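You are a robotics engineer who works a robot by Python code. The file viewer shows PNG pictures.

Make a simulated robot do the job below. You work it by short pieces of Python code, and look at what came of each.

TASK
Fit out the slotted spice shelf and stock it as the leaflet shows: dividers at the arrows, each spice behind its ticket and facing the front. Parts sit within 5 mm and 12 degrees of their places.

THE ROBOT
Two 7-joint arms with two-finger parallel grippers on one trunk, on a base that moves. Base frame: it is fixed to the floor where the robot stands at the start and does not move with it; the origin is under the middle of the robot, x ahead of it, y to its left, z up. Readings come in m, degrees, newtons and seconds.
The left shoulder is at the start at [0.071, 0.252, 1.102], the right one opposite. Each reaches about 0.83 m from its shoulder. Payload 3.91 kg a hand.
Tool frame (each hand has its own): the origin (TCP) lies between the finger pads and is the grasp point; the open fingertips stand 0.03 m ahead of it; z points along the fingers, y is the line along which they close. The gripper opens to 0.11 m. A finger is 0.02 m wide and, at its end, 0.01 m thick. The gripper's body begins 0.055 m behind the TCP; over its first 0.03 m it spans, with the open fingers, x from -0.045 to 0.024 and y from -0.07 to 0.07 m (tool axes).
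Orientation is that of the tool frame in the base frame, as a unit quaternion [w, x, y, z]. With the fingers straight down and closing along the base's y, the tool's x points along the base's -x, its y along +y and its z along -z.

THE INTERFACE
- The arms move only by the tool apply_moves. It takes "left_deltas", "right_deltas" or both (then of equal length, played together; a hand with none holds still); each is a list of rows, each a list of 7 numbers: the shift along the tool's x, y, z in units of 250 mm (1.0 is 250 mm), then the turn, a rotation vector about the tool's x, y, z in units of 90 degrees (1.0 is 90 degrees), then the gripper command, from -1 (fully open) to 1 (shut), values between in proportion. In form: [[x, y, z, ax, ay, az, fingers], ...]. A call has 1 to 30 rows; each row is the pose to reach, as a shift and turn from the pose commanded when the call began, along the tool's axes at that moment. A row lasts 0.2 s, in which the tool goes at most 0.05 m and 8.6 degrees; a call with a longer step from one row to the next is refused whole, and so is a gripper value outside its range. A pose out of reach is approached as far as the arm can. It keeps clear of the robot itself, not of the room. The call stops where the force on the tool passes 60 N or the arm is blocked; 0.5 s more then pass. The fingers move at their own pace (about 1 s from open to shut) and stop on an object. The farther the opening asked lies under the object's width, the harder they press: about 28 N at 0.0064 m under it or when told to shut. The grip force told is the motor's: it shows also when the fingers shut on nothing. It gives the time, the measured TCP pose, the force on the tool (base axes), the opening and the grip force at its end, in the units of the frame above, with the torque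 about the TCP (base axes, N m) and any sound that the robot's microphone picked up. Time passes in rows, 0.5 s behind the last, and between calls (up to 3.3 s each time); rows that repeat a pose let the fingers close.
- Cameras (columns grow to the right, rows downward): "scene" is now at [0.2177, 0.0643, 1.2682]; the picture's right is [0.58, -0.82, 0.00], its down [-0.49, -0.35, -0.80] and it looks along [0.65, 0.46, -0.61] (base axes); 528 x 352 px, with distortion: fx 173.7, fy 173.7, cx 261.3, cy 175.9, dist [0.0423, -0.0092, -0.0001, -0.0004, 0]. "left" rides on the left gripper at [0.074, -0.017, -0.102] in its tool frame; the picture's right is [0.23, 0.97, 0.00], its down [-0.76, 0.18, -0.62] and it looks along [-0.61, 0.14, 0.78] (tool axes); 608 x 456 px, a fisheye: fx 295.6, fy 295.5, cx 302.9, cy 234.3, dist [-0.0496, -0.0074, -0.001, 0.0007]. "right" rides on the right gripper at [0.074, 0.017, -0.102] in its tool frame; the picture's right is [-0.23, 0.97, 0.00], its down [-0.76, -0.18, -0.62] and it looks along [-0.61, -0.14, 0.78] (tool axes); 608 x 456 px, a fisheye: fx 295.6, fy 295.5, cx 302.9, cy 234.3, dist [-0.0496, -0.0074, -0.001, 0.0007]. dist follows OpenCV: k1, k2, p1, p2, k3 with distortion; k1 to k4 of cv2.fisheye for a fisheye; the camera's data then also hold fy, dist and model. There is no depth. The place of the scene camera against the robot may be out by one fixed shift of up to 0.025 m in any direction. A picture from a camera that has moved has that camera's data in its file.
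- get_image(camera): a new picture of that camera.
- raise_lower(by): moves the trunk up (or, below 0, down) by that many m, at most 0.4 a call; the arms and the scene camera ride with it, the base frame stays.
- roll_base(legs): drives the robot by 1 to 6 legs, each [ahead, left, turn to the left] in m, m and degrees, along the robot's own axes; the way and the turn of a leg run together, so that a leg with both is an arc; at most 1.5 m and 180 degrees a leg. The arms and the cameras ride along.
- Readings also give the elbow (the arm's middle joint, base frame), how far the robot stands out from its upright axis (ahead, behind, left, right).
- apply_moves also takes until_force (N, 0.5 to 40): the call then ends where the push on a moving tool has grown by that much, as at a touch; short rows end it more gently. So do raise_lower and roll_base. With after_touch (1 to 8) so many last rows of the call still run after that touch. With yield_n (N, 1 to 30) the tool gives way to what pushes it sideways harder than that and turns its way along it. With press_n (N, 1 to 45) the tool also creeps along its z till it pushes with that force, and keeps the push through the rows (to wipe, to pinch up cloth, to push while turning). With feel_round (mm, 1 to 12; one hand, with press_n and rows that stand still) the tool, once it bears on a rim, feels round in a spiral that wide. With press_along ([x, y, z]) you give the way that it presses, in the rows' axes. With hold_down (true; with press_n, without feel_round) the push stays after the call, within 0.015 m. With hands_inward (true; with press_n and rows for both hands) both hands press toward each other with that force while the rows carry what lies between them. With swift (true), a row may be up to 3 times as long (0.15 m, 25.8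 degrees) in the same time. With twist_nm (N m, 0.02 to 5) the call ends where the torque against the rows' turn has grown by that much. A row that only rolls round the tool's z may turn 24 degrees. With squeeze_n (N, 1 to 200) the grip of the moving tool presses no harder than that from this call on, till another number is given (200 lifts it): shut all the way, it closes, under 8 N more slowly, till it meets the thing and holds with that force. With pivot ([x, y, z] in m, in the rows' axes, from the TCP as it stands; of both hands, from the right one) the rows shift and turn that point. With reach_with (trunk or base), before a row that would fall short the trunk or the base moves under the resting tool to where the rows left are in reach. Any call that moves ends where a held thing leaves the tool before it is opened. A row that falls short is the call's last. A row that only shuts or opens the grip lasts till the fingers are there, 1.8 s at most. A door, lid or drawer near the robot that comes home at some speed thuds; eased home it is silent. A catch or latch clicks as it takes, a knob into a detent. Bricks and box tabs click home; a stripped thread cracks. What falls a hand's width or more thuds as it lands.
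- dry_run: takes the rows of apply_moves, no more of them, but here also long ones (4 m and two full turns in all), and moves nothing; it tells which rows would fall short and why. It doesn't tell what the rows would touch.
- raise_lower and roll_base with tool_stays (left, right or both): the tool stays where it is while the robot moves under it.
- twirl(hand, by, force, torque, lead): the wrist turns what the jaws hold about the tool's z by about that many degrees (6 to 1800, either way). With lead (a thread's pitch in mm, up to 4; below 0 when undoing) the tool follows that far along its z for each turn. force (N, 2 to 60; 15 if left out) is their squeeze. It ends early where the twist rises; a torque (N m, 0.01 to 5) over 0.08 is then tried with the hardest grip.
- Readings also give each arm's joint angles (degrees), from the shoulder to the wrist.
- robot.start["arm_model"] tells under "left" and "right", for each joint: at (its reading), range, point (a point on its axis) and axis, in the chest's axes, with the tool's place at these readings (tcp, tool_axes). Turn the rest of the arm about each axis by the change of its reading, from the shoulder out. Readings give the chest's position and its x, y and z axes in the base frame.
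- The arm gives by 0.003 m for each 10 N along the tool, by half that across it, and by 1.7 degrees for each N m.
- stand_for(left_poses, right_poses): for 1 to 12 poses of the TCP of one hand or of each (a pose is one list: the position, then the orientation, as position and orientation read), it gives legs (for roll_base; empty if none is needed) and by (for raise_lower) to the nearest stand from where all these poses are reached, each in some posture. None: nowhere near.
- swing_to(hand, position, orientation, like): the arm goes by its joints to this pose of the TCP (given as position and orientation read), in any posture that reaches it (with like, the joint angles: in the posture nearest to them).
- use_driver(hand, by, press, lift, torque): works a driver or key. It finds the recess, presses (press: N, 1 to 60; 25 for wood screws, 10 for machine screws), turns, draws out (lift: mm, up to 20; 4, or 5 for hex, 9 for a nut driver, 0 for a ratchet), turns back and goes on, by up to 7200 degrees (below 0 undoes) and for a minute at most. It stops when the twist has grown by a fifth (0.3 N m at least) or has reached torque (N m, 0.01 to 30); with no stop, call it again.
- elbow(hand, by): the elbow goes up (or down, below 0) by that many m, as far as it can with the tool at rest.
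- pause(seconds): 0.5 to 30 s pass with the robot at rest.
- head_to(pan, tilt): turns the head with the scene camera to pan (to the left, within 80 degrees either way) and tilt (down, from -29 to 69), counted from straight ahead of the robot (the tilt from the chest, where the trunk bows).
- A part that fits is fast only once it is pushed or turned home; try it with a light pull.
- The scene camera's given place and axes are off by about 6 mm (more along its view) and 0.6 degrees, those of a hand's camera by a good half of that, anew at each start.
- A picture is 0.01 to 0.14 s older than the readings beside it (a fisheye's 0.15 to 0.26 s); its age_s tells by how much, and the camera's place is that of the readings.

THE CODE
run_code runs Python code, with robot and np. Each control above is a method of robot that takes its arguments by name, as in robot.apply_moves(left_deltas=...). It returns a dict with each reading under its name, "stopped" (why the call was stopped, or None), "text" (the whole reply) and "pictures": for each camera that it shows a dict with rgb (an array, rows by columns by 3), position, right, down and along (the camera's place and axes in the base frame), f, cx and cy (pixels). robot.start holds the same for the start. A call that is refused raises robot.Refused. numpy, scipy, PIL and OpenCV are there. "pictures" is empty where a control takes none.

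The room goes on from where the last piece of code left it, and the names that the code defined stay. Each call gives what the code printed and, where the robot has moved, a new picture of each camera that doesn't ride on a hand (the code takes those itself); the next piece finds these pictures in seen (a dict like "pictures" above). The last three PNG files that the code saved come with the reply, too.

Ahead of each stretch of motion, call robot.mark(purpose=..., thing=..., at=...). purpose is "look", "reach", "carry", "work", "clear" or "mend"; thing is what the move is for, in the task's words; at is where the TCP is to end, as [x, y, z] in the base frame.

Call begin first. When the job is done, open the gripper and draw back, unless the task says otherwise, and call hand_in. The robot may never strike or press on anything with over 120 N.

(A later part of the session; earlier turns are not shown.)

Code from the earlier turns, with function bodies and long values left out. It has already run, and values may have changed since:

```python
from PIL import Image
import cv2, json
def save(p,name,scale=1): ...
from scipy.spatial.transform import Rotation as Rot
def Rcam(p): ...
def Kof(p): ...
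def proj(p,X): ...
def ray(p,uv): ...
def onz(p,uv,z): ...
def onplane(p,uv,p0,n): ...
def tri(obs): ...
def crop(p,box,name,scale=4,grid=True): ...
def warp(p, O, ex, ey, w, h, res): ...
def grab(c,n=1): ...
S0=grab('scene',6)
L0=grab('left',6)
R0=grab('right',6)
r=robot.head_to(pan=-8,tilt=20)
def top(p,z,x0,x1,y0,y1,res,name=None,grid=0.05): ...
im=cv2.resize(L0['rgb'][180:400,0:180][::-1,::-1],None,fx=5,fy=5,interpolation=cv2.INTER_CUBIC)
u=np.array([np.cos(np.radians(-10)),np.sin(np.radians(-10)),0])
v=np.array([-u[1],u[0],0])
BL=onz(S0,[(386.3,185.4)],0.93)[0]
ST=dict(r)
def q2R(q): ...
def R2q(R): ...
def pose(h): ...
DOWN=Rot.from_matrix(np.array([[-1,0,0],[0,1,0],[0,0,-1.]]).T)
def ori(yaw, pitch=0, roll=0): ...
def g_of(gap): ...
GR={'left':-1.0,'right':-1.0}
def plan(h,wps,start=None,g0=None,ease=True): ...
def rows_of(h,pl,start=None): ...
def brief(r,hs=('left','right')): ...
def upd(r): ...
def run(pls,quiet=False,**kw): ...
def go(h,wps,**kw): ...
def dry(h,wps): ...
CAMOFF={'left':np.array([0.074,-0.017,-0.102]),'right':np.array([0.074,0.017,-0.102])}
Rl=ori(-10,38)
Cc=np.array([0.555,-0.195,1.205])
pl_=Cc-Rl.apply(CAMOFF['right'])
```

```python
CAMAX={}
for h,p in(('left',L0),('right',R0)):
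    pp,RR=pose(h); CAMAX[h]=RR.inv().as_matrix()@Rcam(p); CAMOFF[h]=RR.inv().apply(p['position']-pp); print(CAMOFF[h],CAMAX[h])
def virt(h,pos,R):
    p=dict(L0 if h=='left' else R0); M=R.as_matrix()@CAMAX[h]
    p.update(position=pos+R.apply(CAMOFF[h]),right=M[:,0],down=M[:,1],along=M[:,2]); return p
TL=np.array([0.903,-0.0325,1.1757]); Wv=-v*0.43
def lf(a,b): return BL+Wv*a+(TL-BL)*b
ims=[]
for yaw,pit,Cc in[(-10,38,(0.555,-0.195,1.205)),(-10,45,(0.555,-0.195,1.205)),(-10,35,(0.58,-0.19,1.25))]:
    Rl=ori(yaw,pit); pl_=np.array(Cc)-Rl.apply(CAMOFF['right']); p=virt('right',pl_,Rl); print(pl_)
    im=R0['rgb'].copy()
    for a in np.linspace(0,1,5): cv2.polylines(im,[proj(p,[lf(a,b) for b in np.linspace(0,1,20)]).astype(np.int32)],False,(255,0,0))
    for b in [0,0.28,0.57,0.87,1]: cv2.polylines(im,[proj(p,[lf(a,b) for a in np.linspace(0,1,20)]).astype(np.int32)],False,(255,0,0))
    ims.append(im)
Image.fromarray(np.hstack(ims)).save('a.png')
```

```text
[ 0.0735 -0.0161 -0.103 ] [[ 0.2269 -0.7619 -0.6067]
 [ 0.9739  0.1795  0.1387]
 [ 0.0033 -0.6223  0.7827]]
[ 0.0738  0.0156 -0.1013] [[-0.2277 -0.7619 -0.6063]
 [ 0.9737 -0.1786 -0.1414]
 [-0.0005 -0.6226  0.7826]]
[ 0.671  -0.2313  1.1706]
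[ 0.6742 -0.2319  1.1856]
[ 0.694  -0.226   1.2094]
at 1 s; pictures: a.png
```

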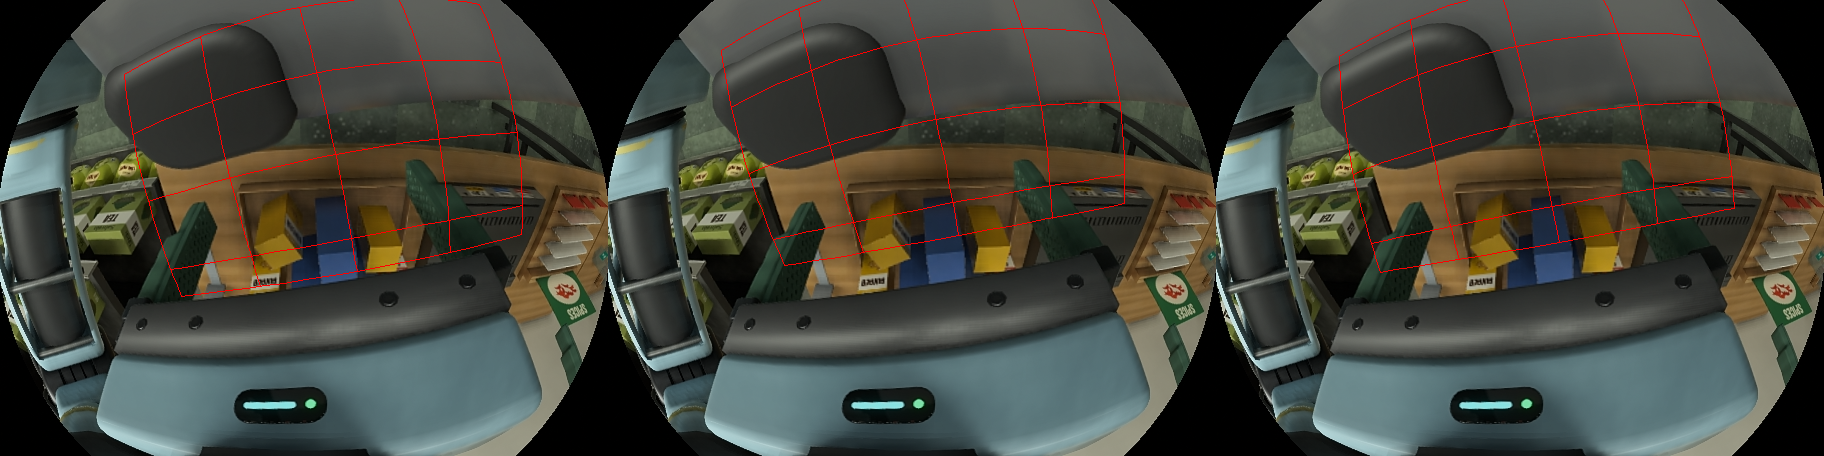

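```python
Rl=ori(-10,37); pl_=np.array([0.665,-0.24,1.168])
robot.mark(purpose='look',thing='leaflet',at=pl_.tolist())
go('right',[dict(p=[0.48,-0.195,1.165],R=ori(-5,12))])
R1=grab('right',4)
go('right',[dict(p=pl_,R=Rl)])
R2=grab('right',8)
Image.fromarray(cv2.resize(R1['rgb'][::-1,::-1][130:],None,fx=2.4,fy=2.4,interpolation=cv2.INTER_CUBIC)).save('a.png')
Image.fromarray(cv2.resize(R2['rgb'][::-1,::-1][130:],None,fx=2.4,fy=2.4,interpolation=cv2.INTER_CUBIC)).save('b.png')
```

```text
t=2.7 stopped=None
 right p=[0.4797, -0.1975, 1.1655] q=[0.102, 0.044, 0.994, -0.006] F=[0.8, 0.5, 0.3] T=[-0.02, -0.02, -0.03] gap=0.1102 grip=0.2 J=[146.7, 40.5, -81.2, 101.9, -74.7, 106.8, -110.8] elb=[0.3093, -0.4463, 1.2297] 
 chest [0.053, 0.0012, 1.1111] base [0.0004, -0.0008, 0.0] {"right joints allow a turn about the tool's z of": [290.0, -60.0]}
t=4.3 stopped=None
 right p=[0.6654, -0.2381, 1.1672] q=[0.317, 0.081, 0.945, -0.026] F=[-0.7, 0.7, -0.9] T=[0.03, -0.02, -0.02] gap=0.1102 grip=0.0 J=[142.3, 34.7, -87.1, 80.1, -104.7, 87.0, -126.0] elb=[0.3363, -0.418, 1.214] 
 chest [0.053, -0.0002, 1.1108] base [0.0004, -0.0008, 0.0] {"right joints allow a turn about the tool's z of": [320.0, -40.0]}
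at 4 s; pictures: scene, a.png, b.png
```

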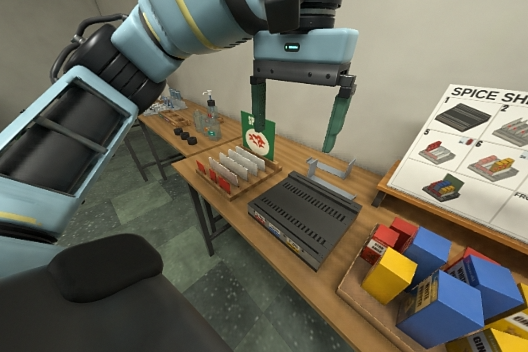

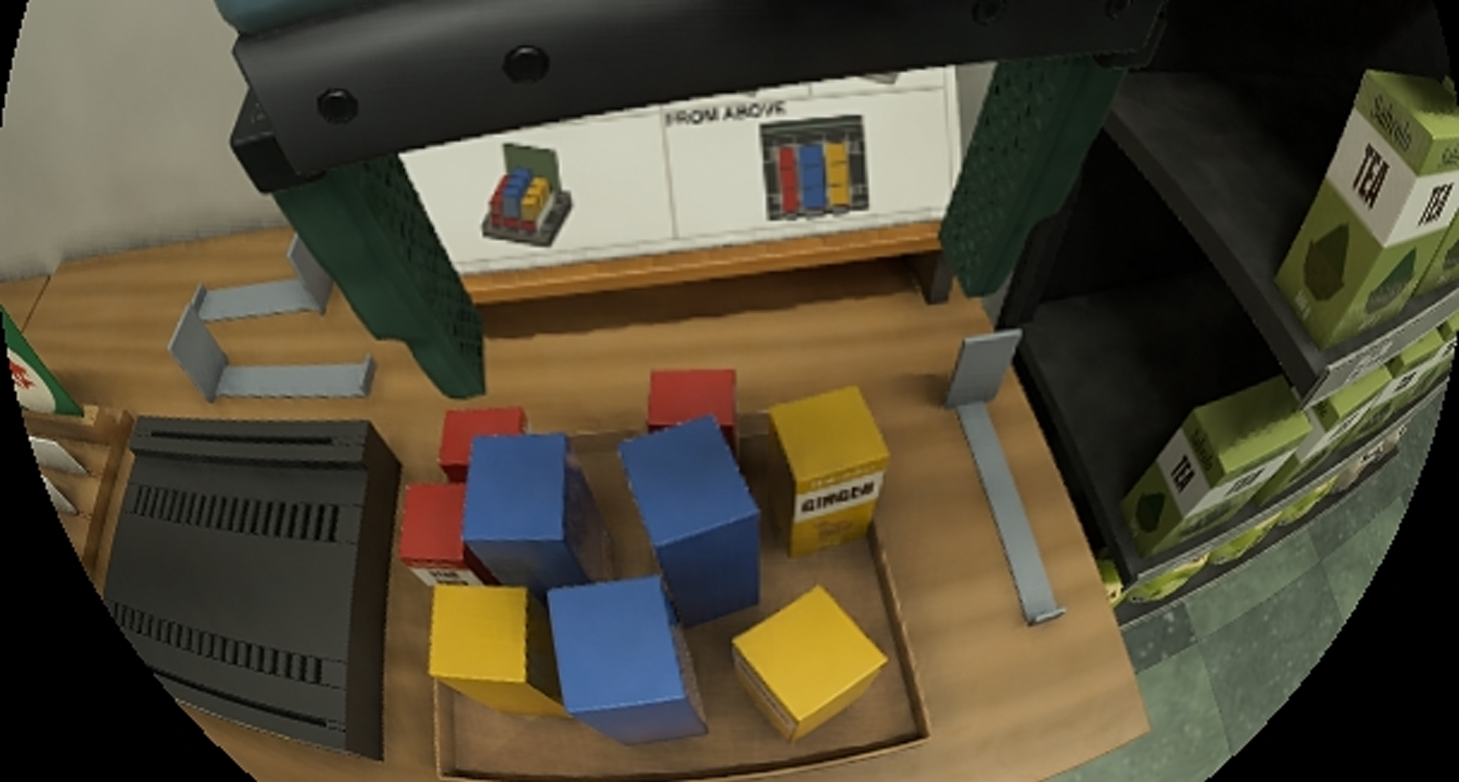

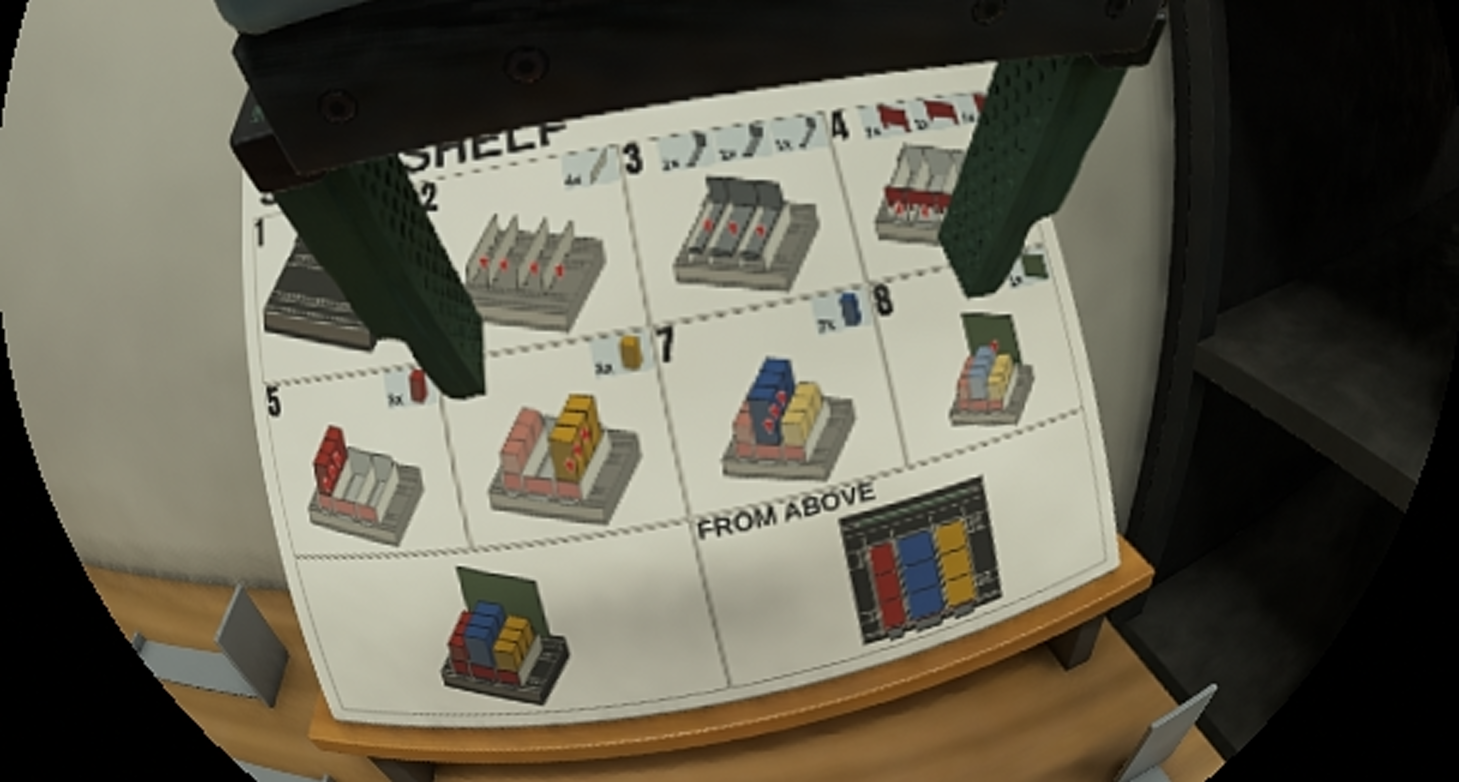

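```python
R2=grab('right',16)
def up(p,box,scale,name=None):
    # box in coordinates of the picture turned by 180 degrees
    x0,y0,x1,y1=box
    im=cv2.resize(p['rgb'][::-1,::-1][y0:y1,x0:x1],None,fx=scale,fy=scale,interpolation=cv2.INTER_CUBIC)
    if name: Image.fromarray(im).save(name)
    return im
up(R2,(180,160,420,280),6,'a.png')
up(R2,(335,315,435,410),10,'b.png')
up(R2,(110,240,440,430),4.5,'c.png')
```

```text
at 4 s; pictures: a.png, b.png, c.png
```

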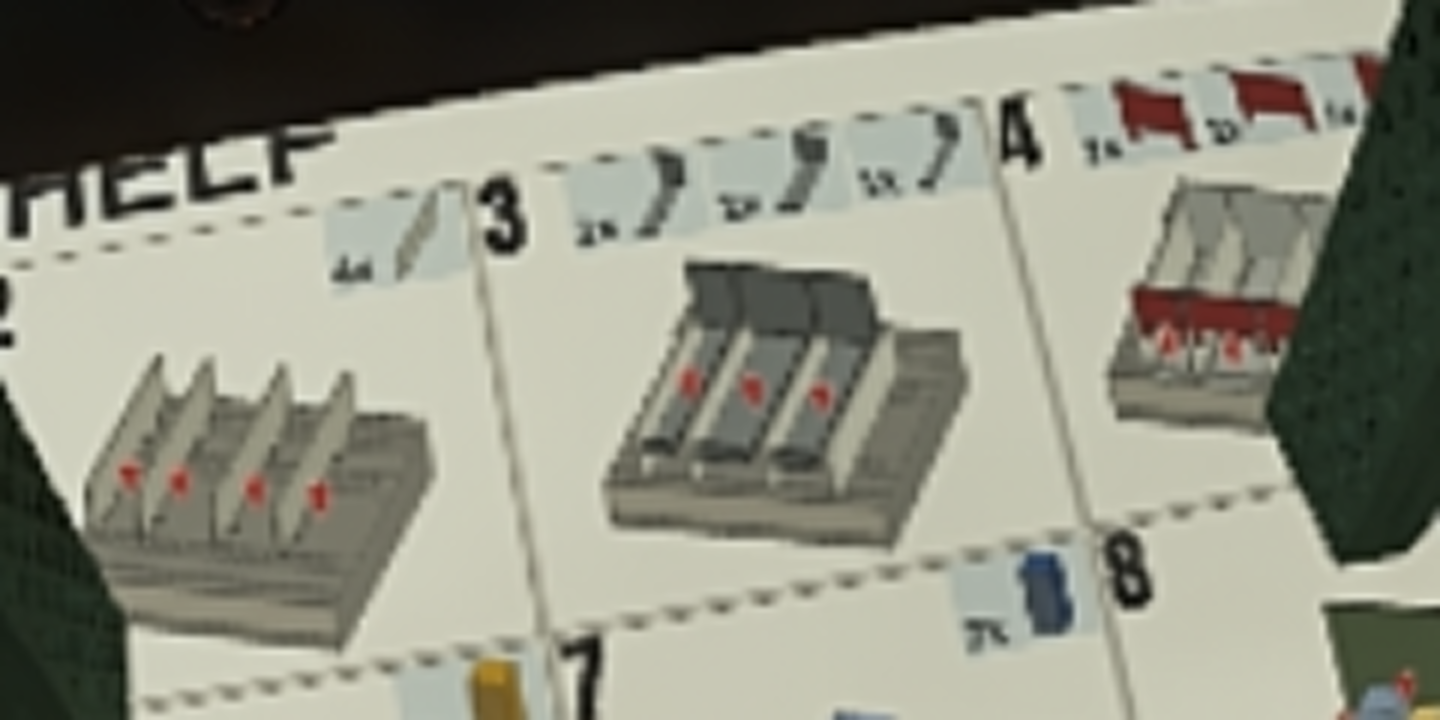

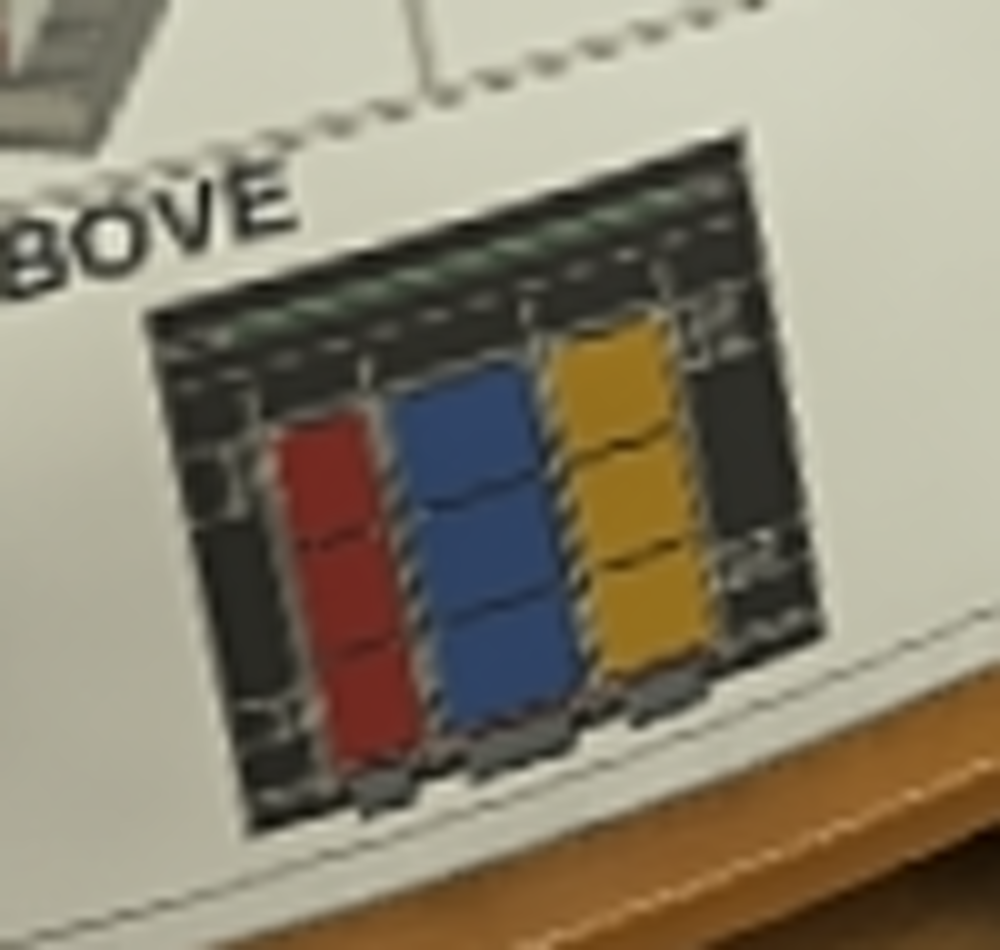

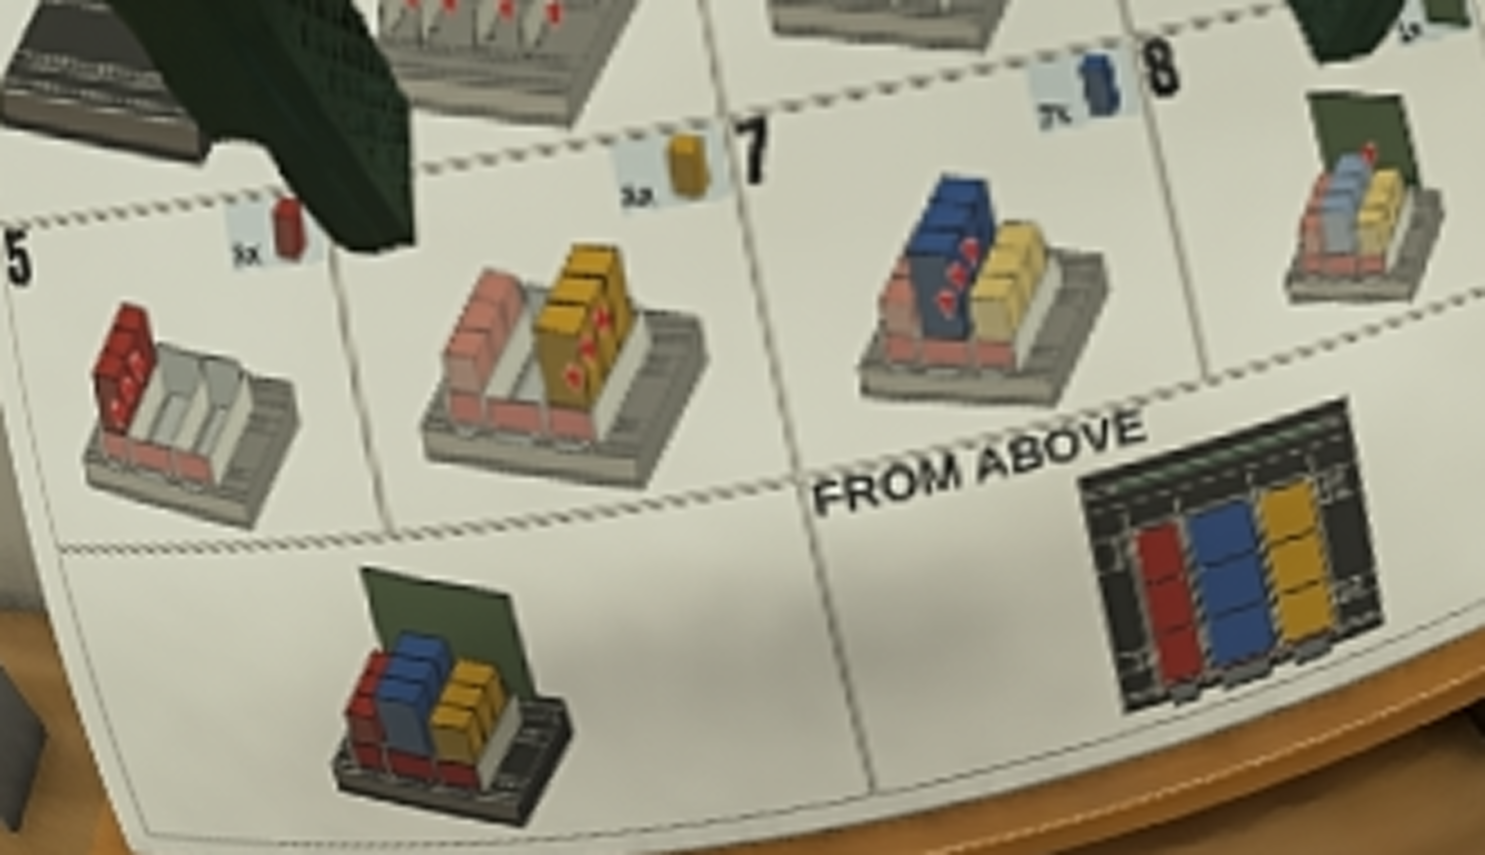

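```python
def cropu(p,box,name,scale=4):
    # picture turned by 180 degrees, ticks labelled in ORIGINAL pixel coordinates; box in original coordinates
    x0,y0,x1,y1=box
    im=cv2.resize(p['rgb'][y0:y1,x0:x1][::-1,::-1],None,fx=scale,fy=scale,interpolation=cv2.INTER_CUBIC).copy()
    Image.fromarray(im).save(name); return im
def pu(box,scale,X,Y): # pixel of a cropu picture -> original
    x0,y0,x1,y1=box; return (x1-1-((X+.5)/scale-.5), y1-1-((Y+.5)/scale-.5))
def pc(box,scale,X,Y):
    x0,y0,x1,y1=box; return (x0+((X+.5)/scale-.5), y0+((Y+.5)/scale-.5))
B1=(150,0,460,200); cropu(R1,B1,'a.png',5)
B2=(420,0,608,240); cropu(R1,B2,'b.png',5)
B3=(330,195,528,352); crop(S0,B3,'c.png',7)
```

```text
at 4 s; pictures: a.png, b.png, c.png
```

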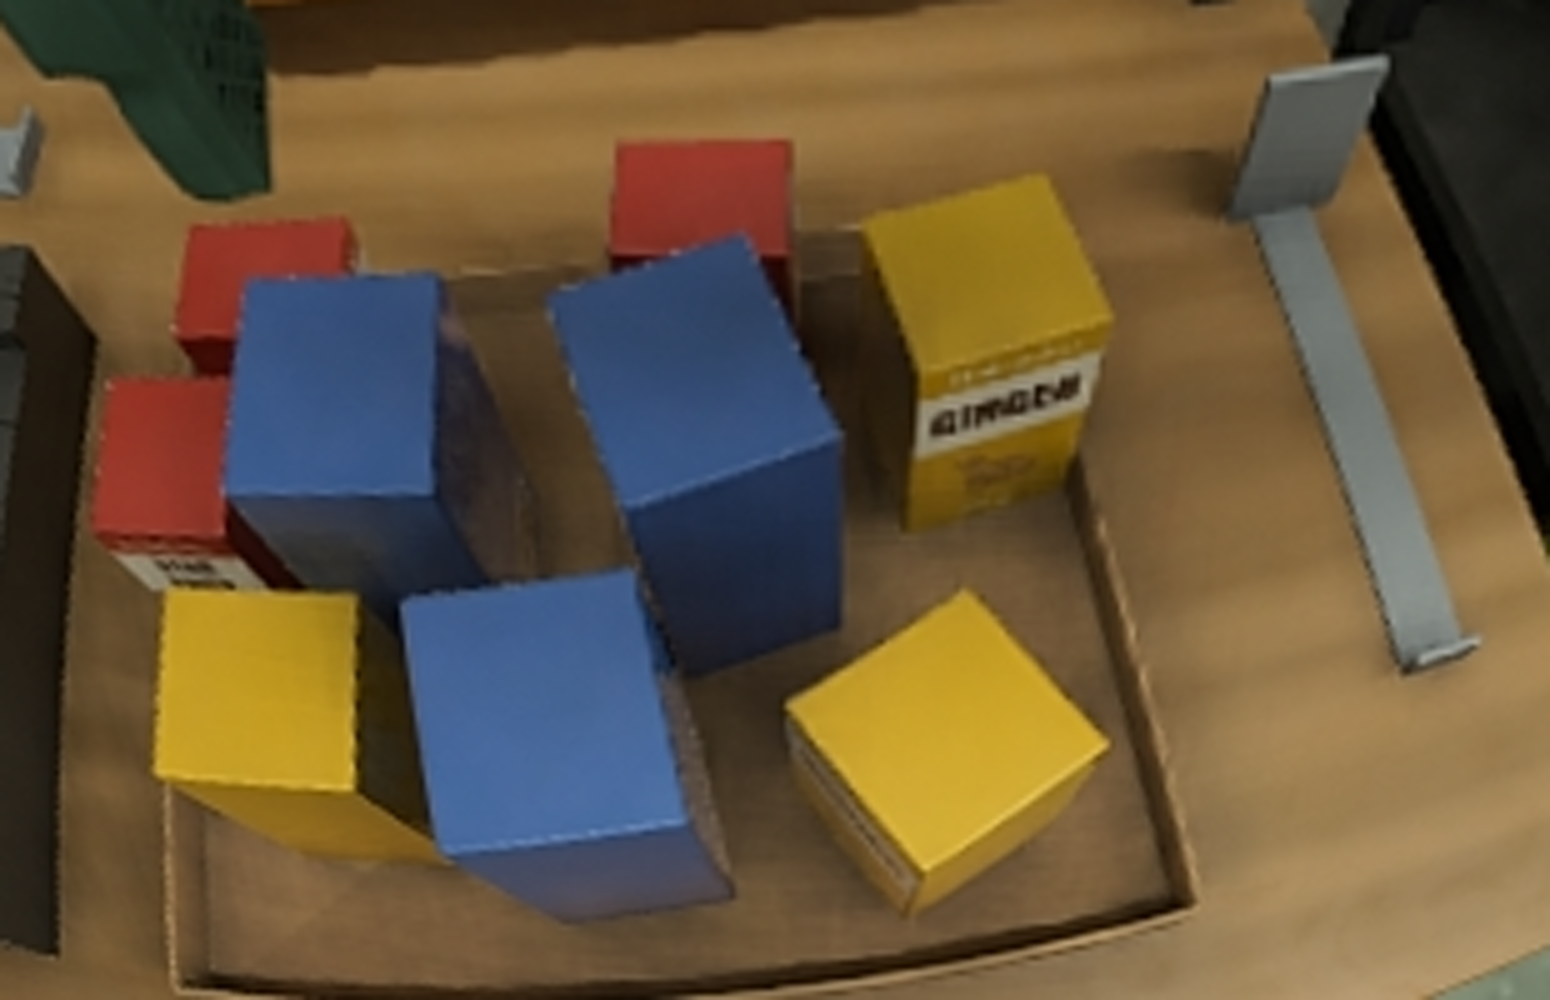

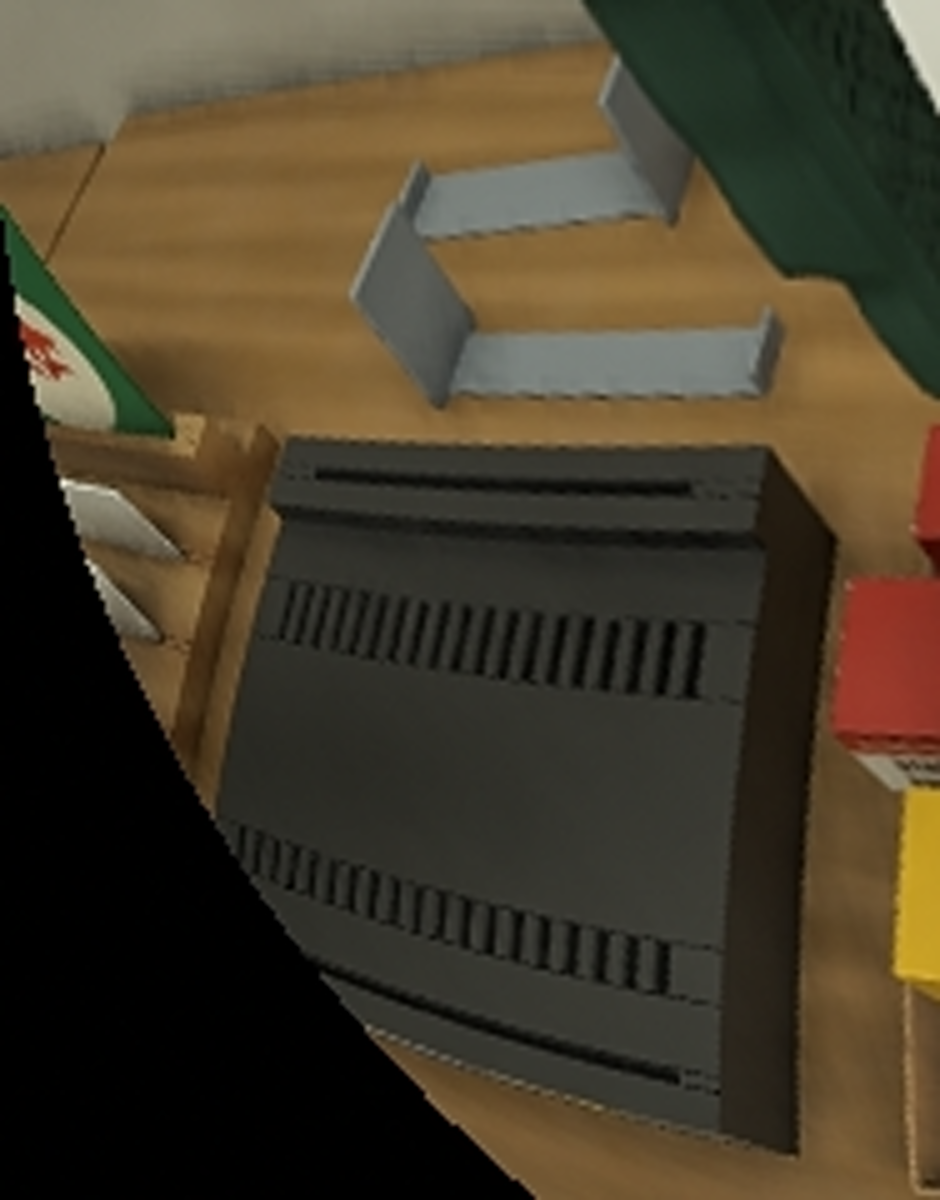

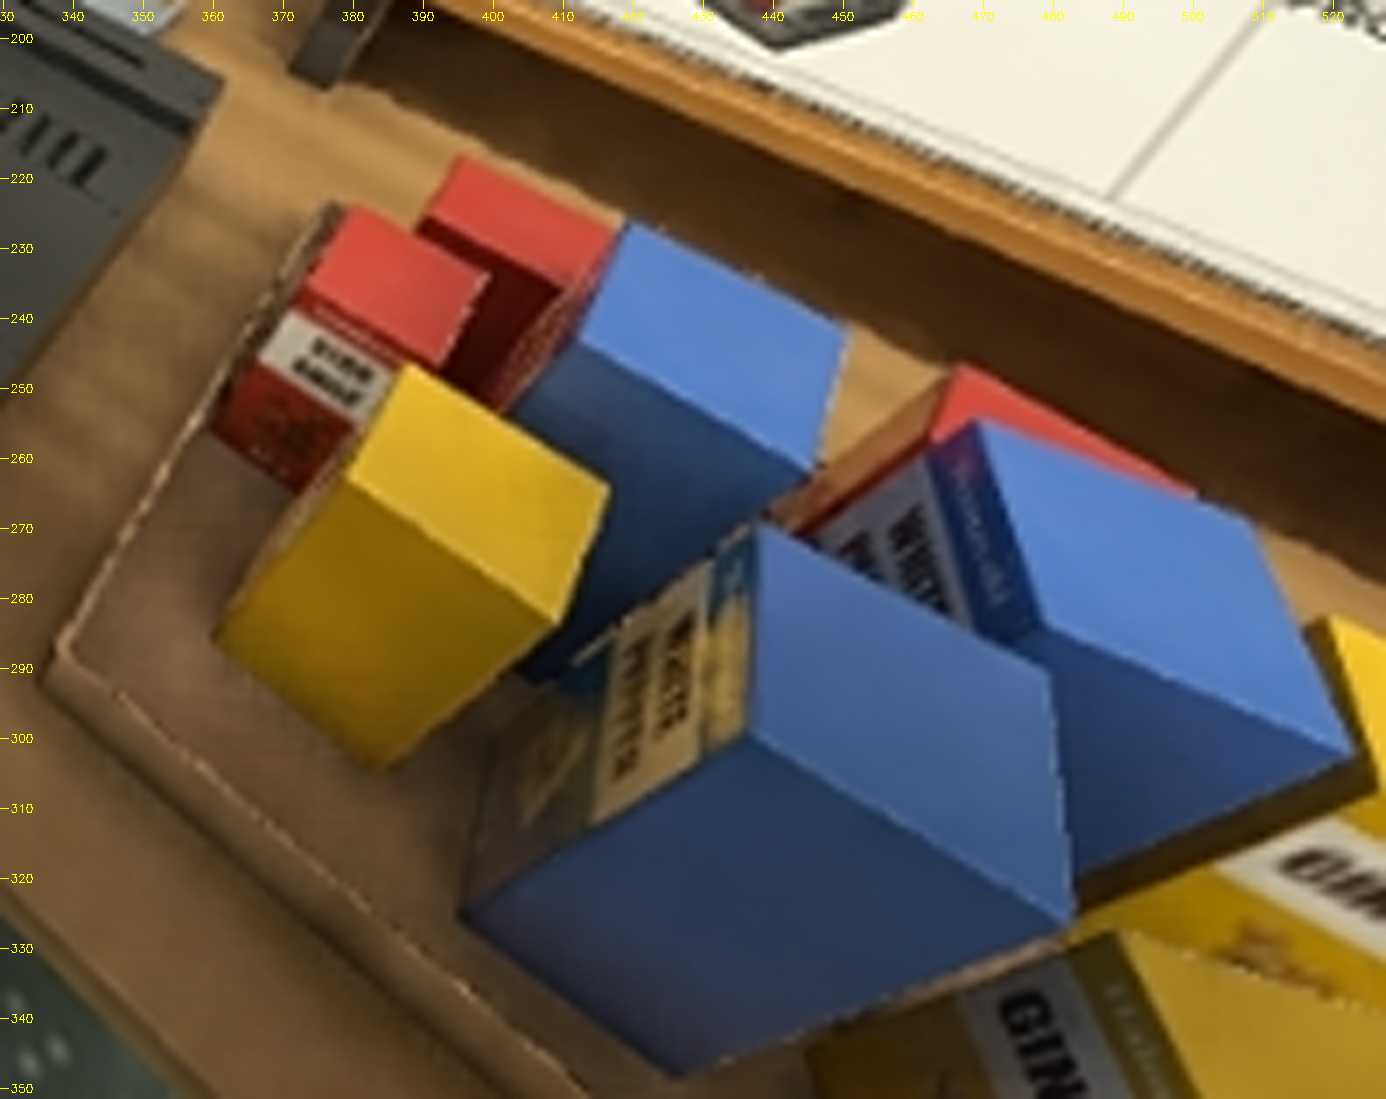

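```python
B4=(175,65,400,305); cropu(L0,B4,'a.png',5)
B5=(335,140,550,320); cropu(L0,B5,'b.png',6)
B6=(440,170,608,335); cropu(R0,B6,'c.png',7)
```

```text
at 4 s; pictures: a.png, b.png, c.png
```

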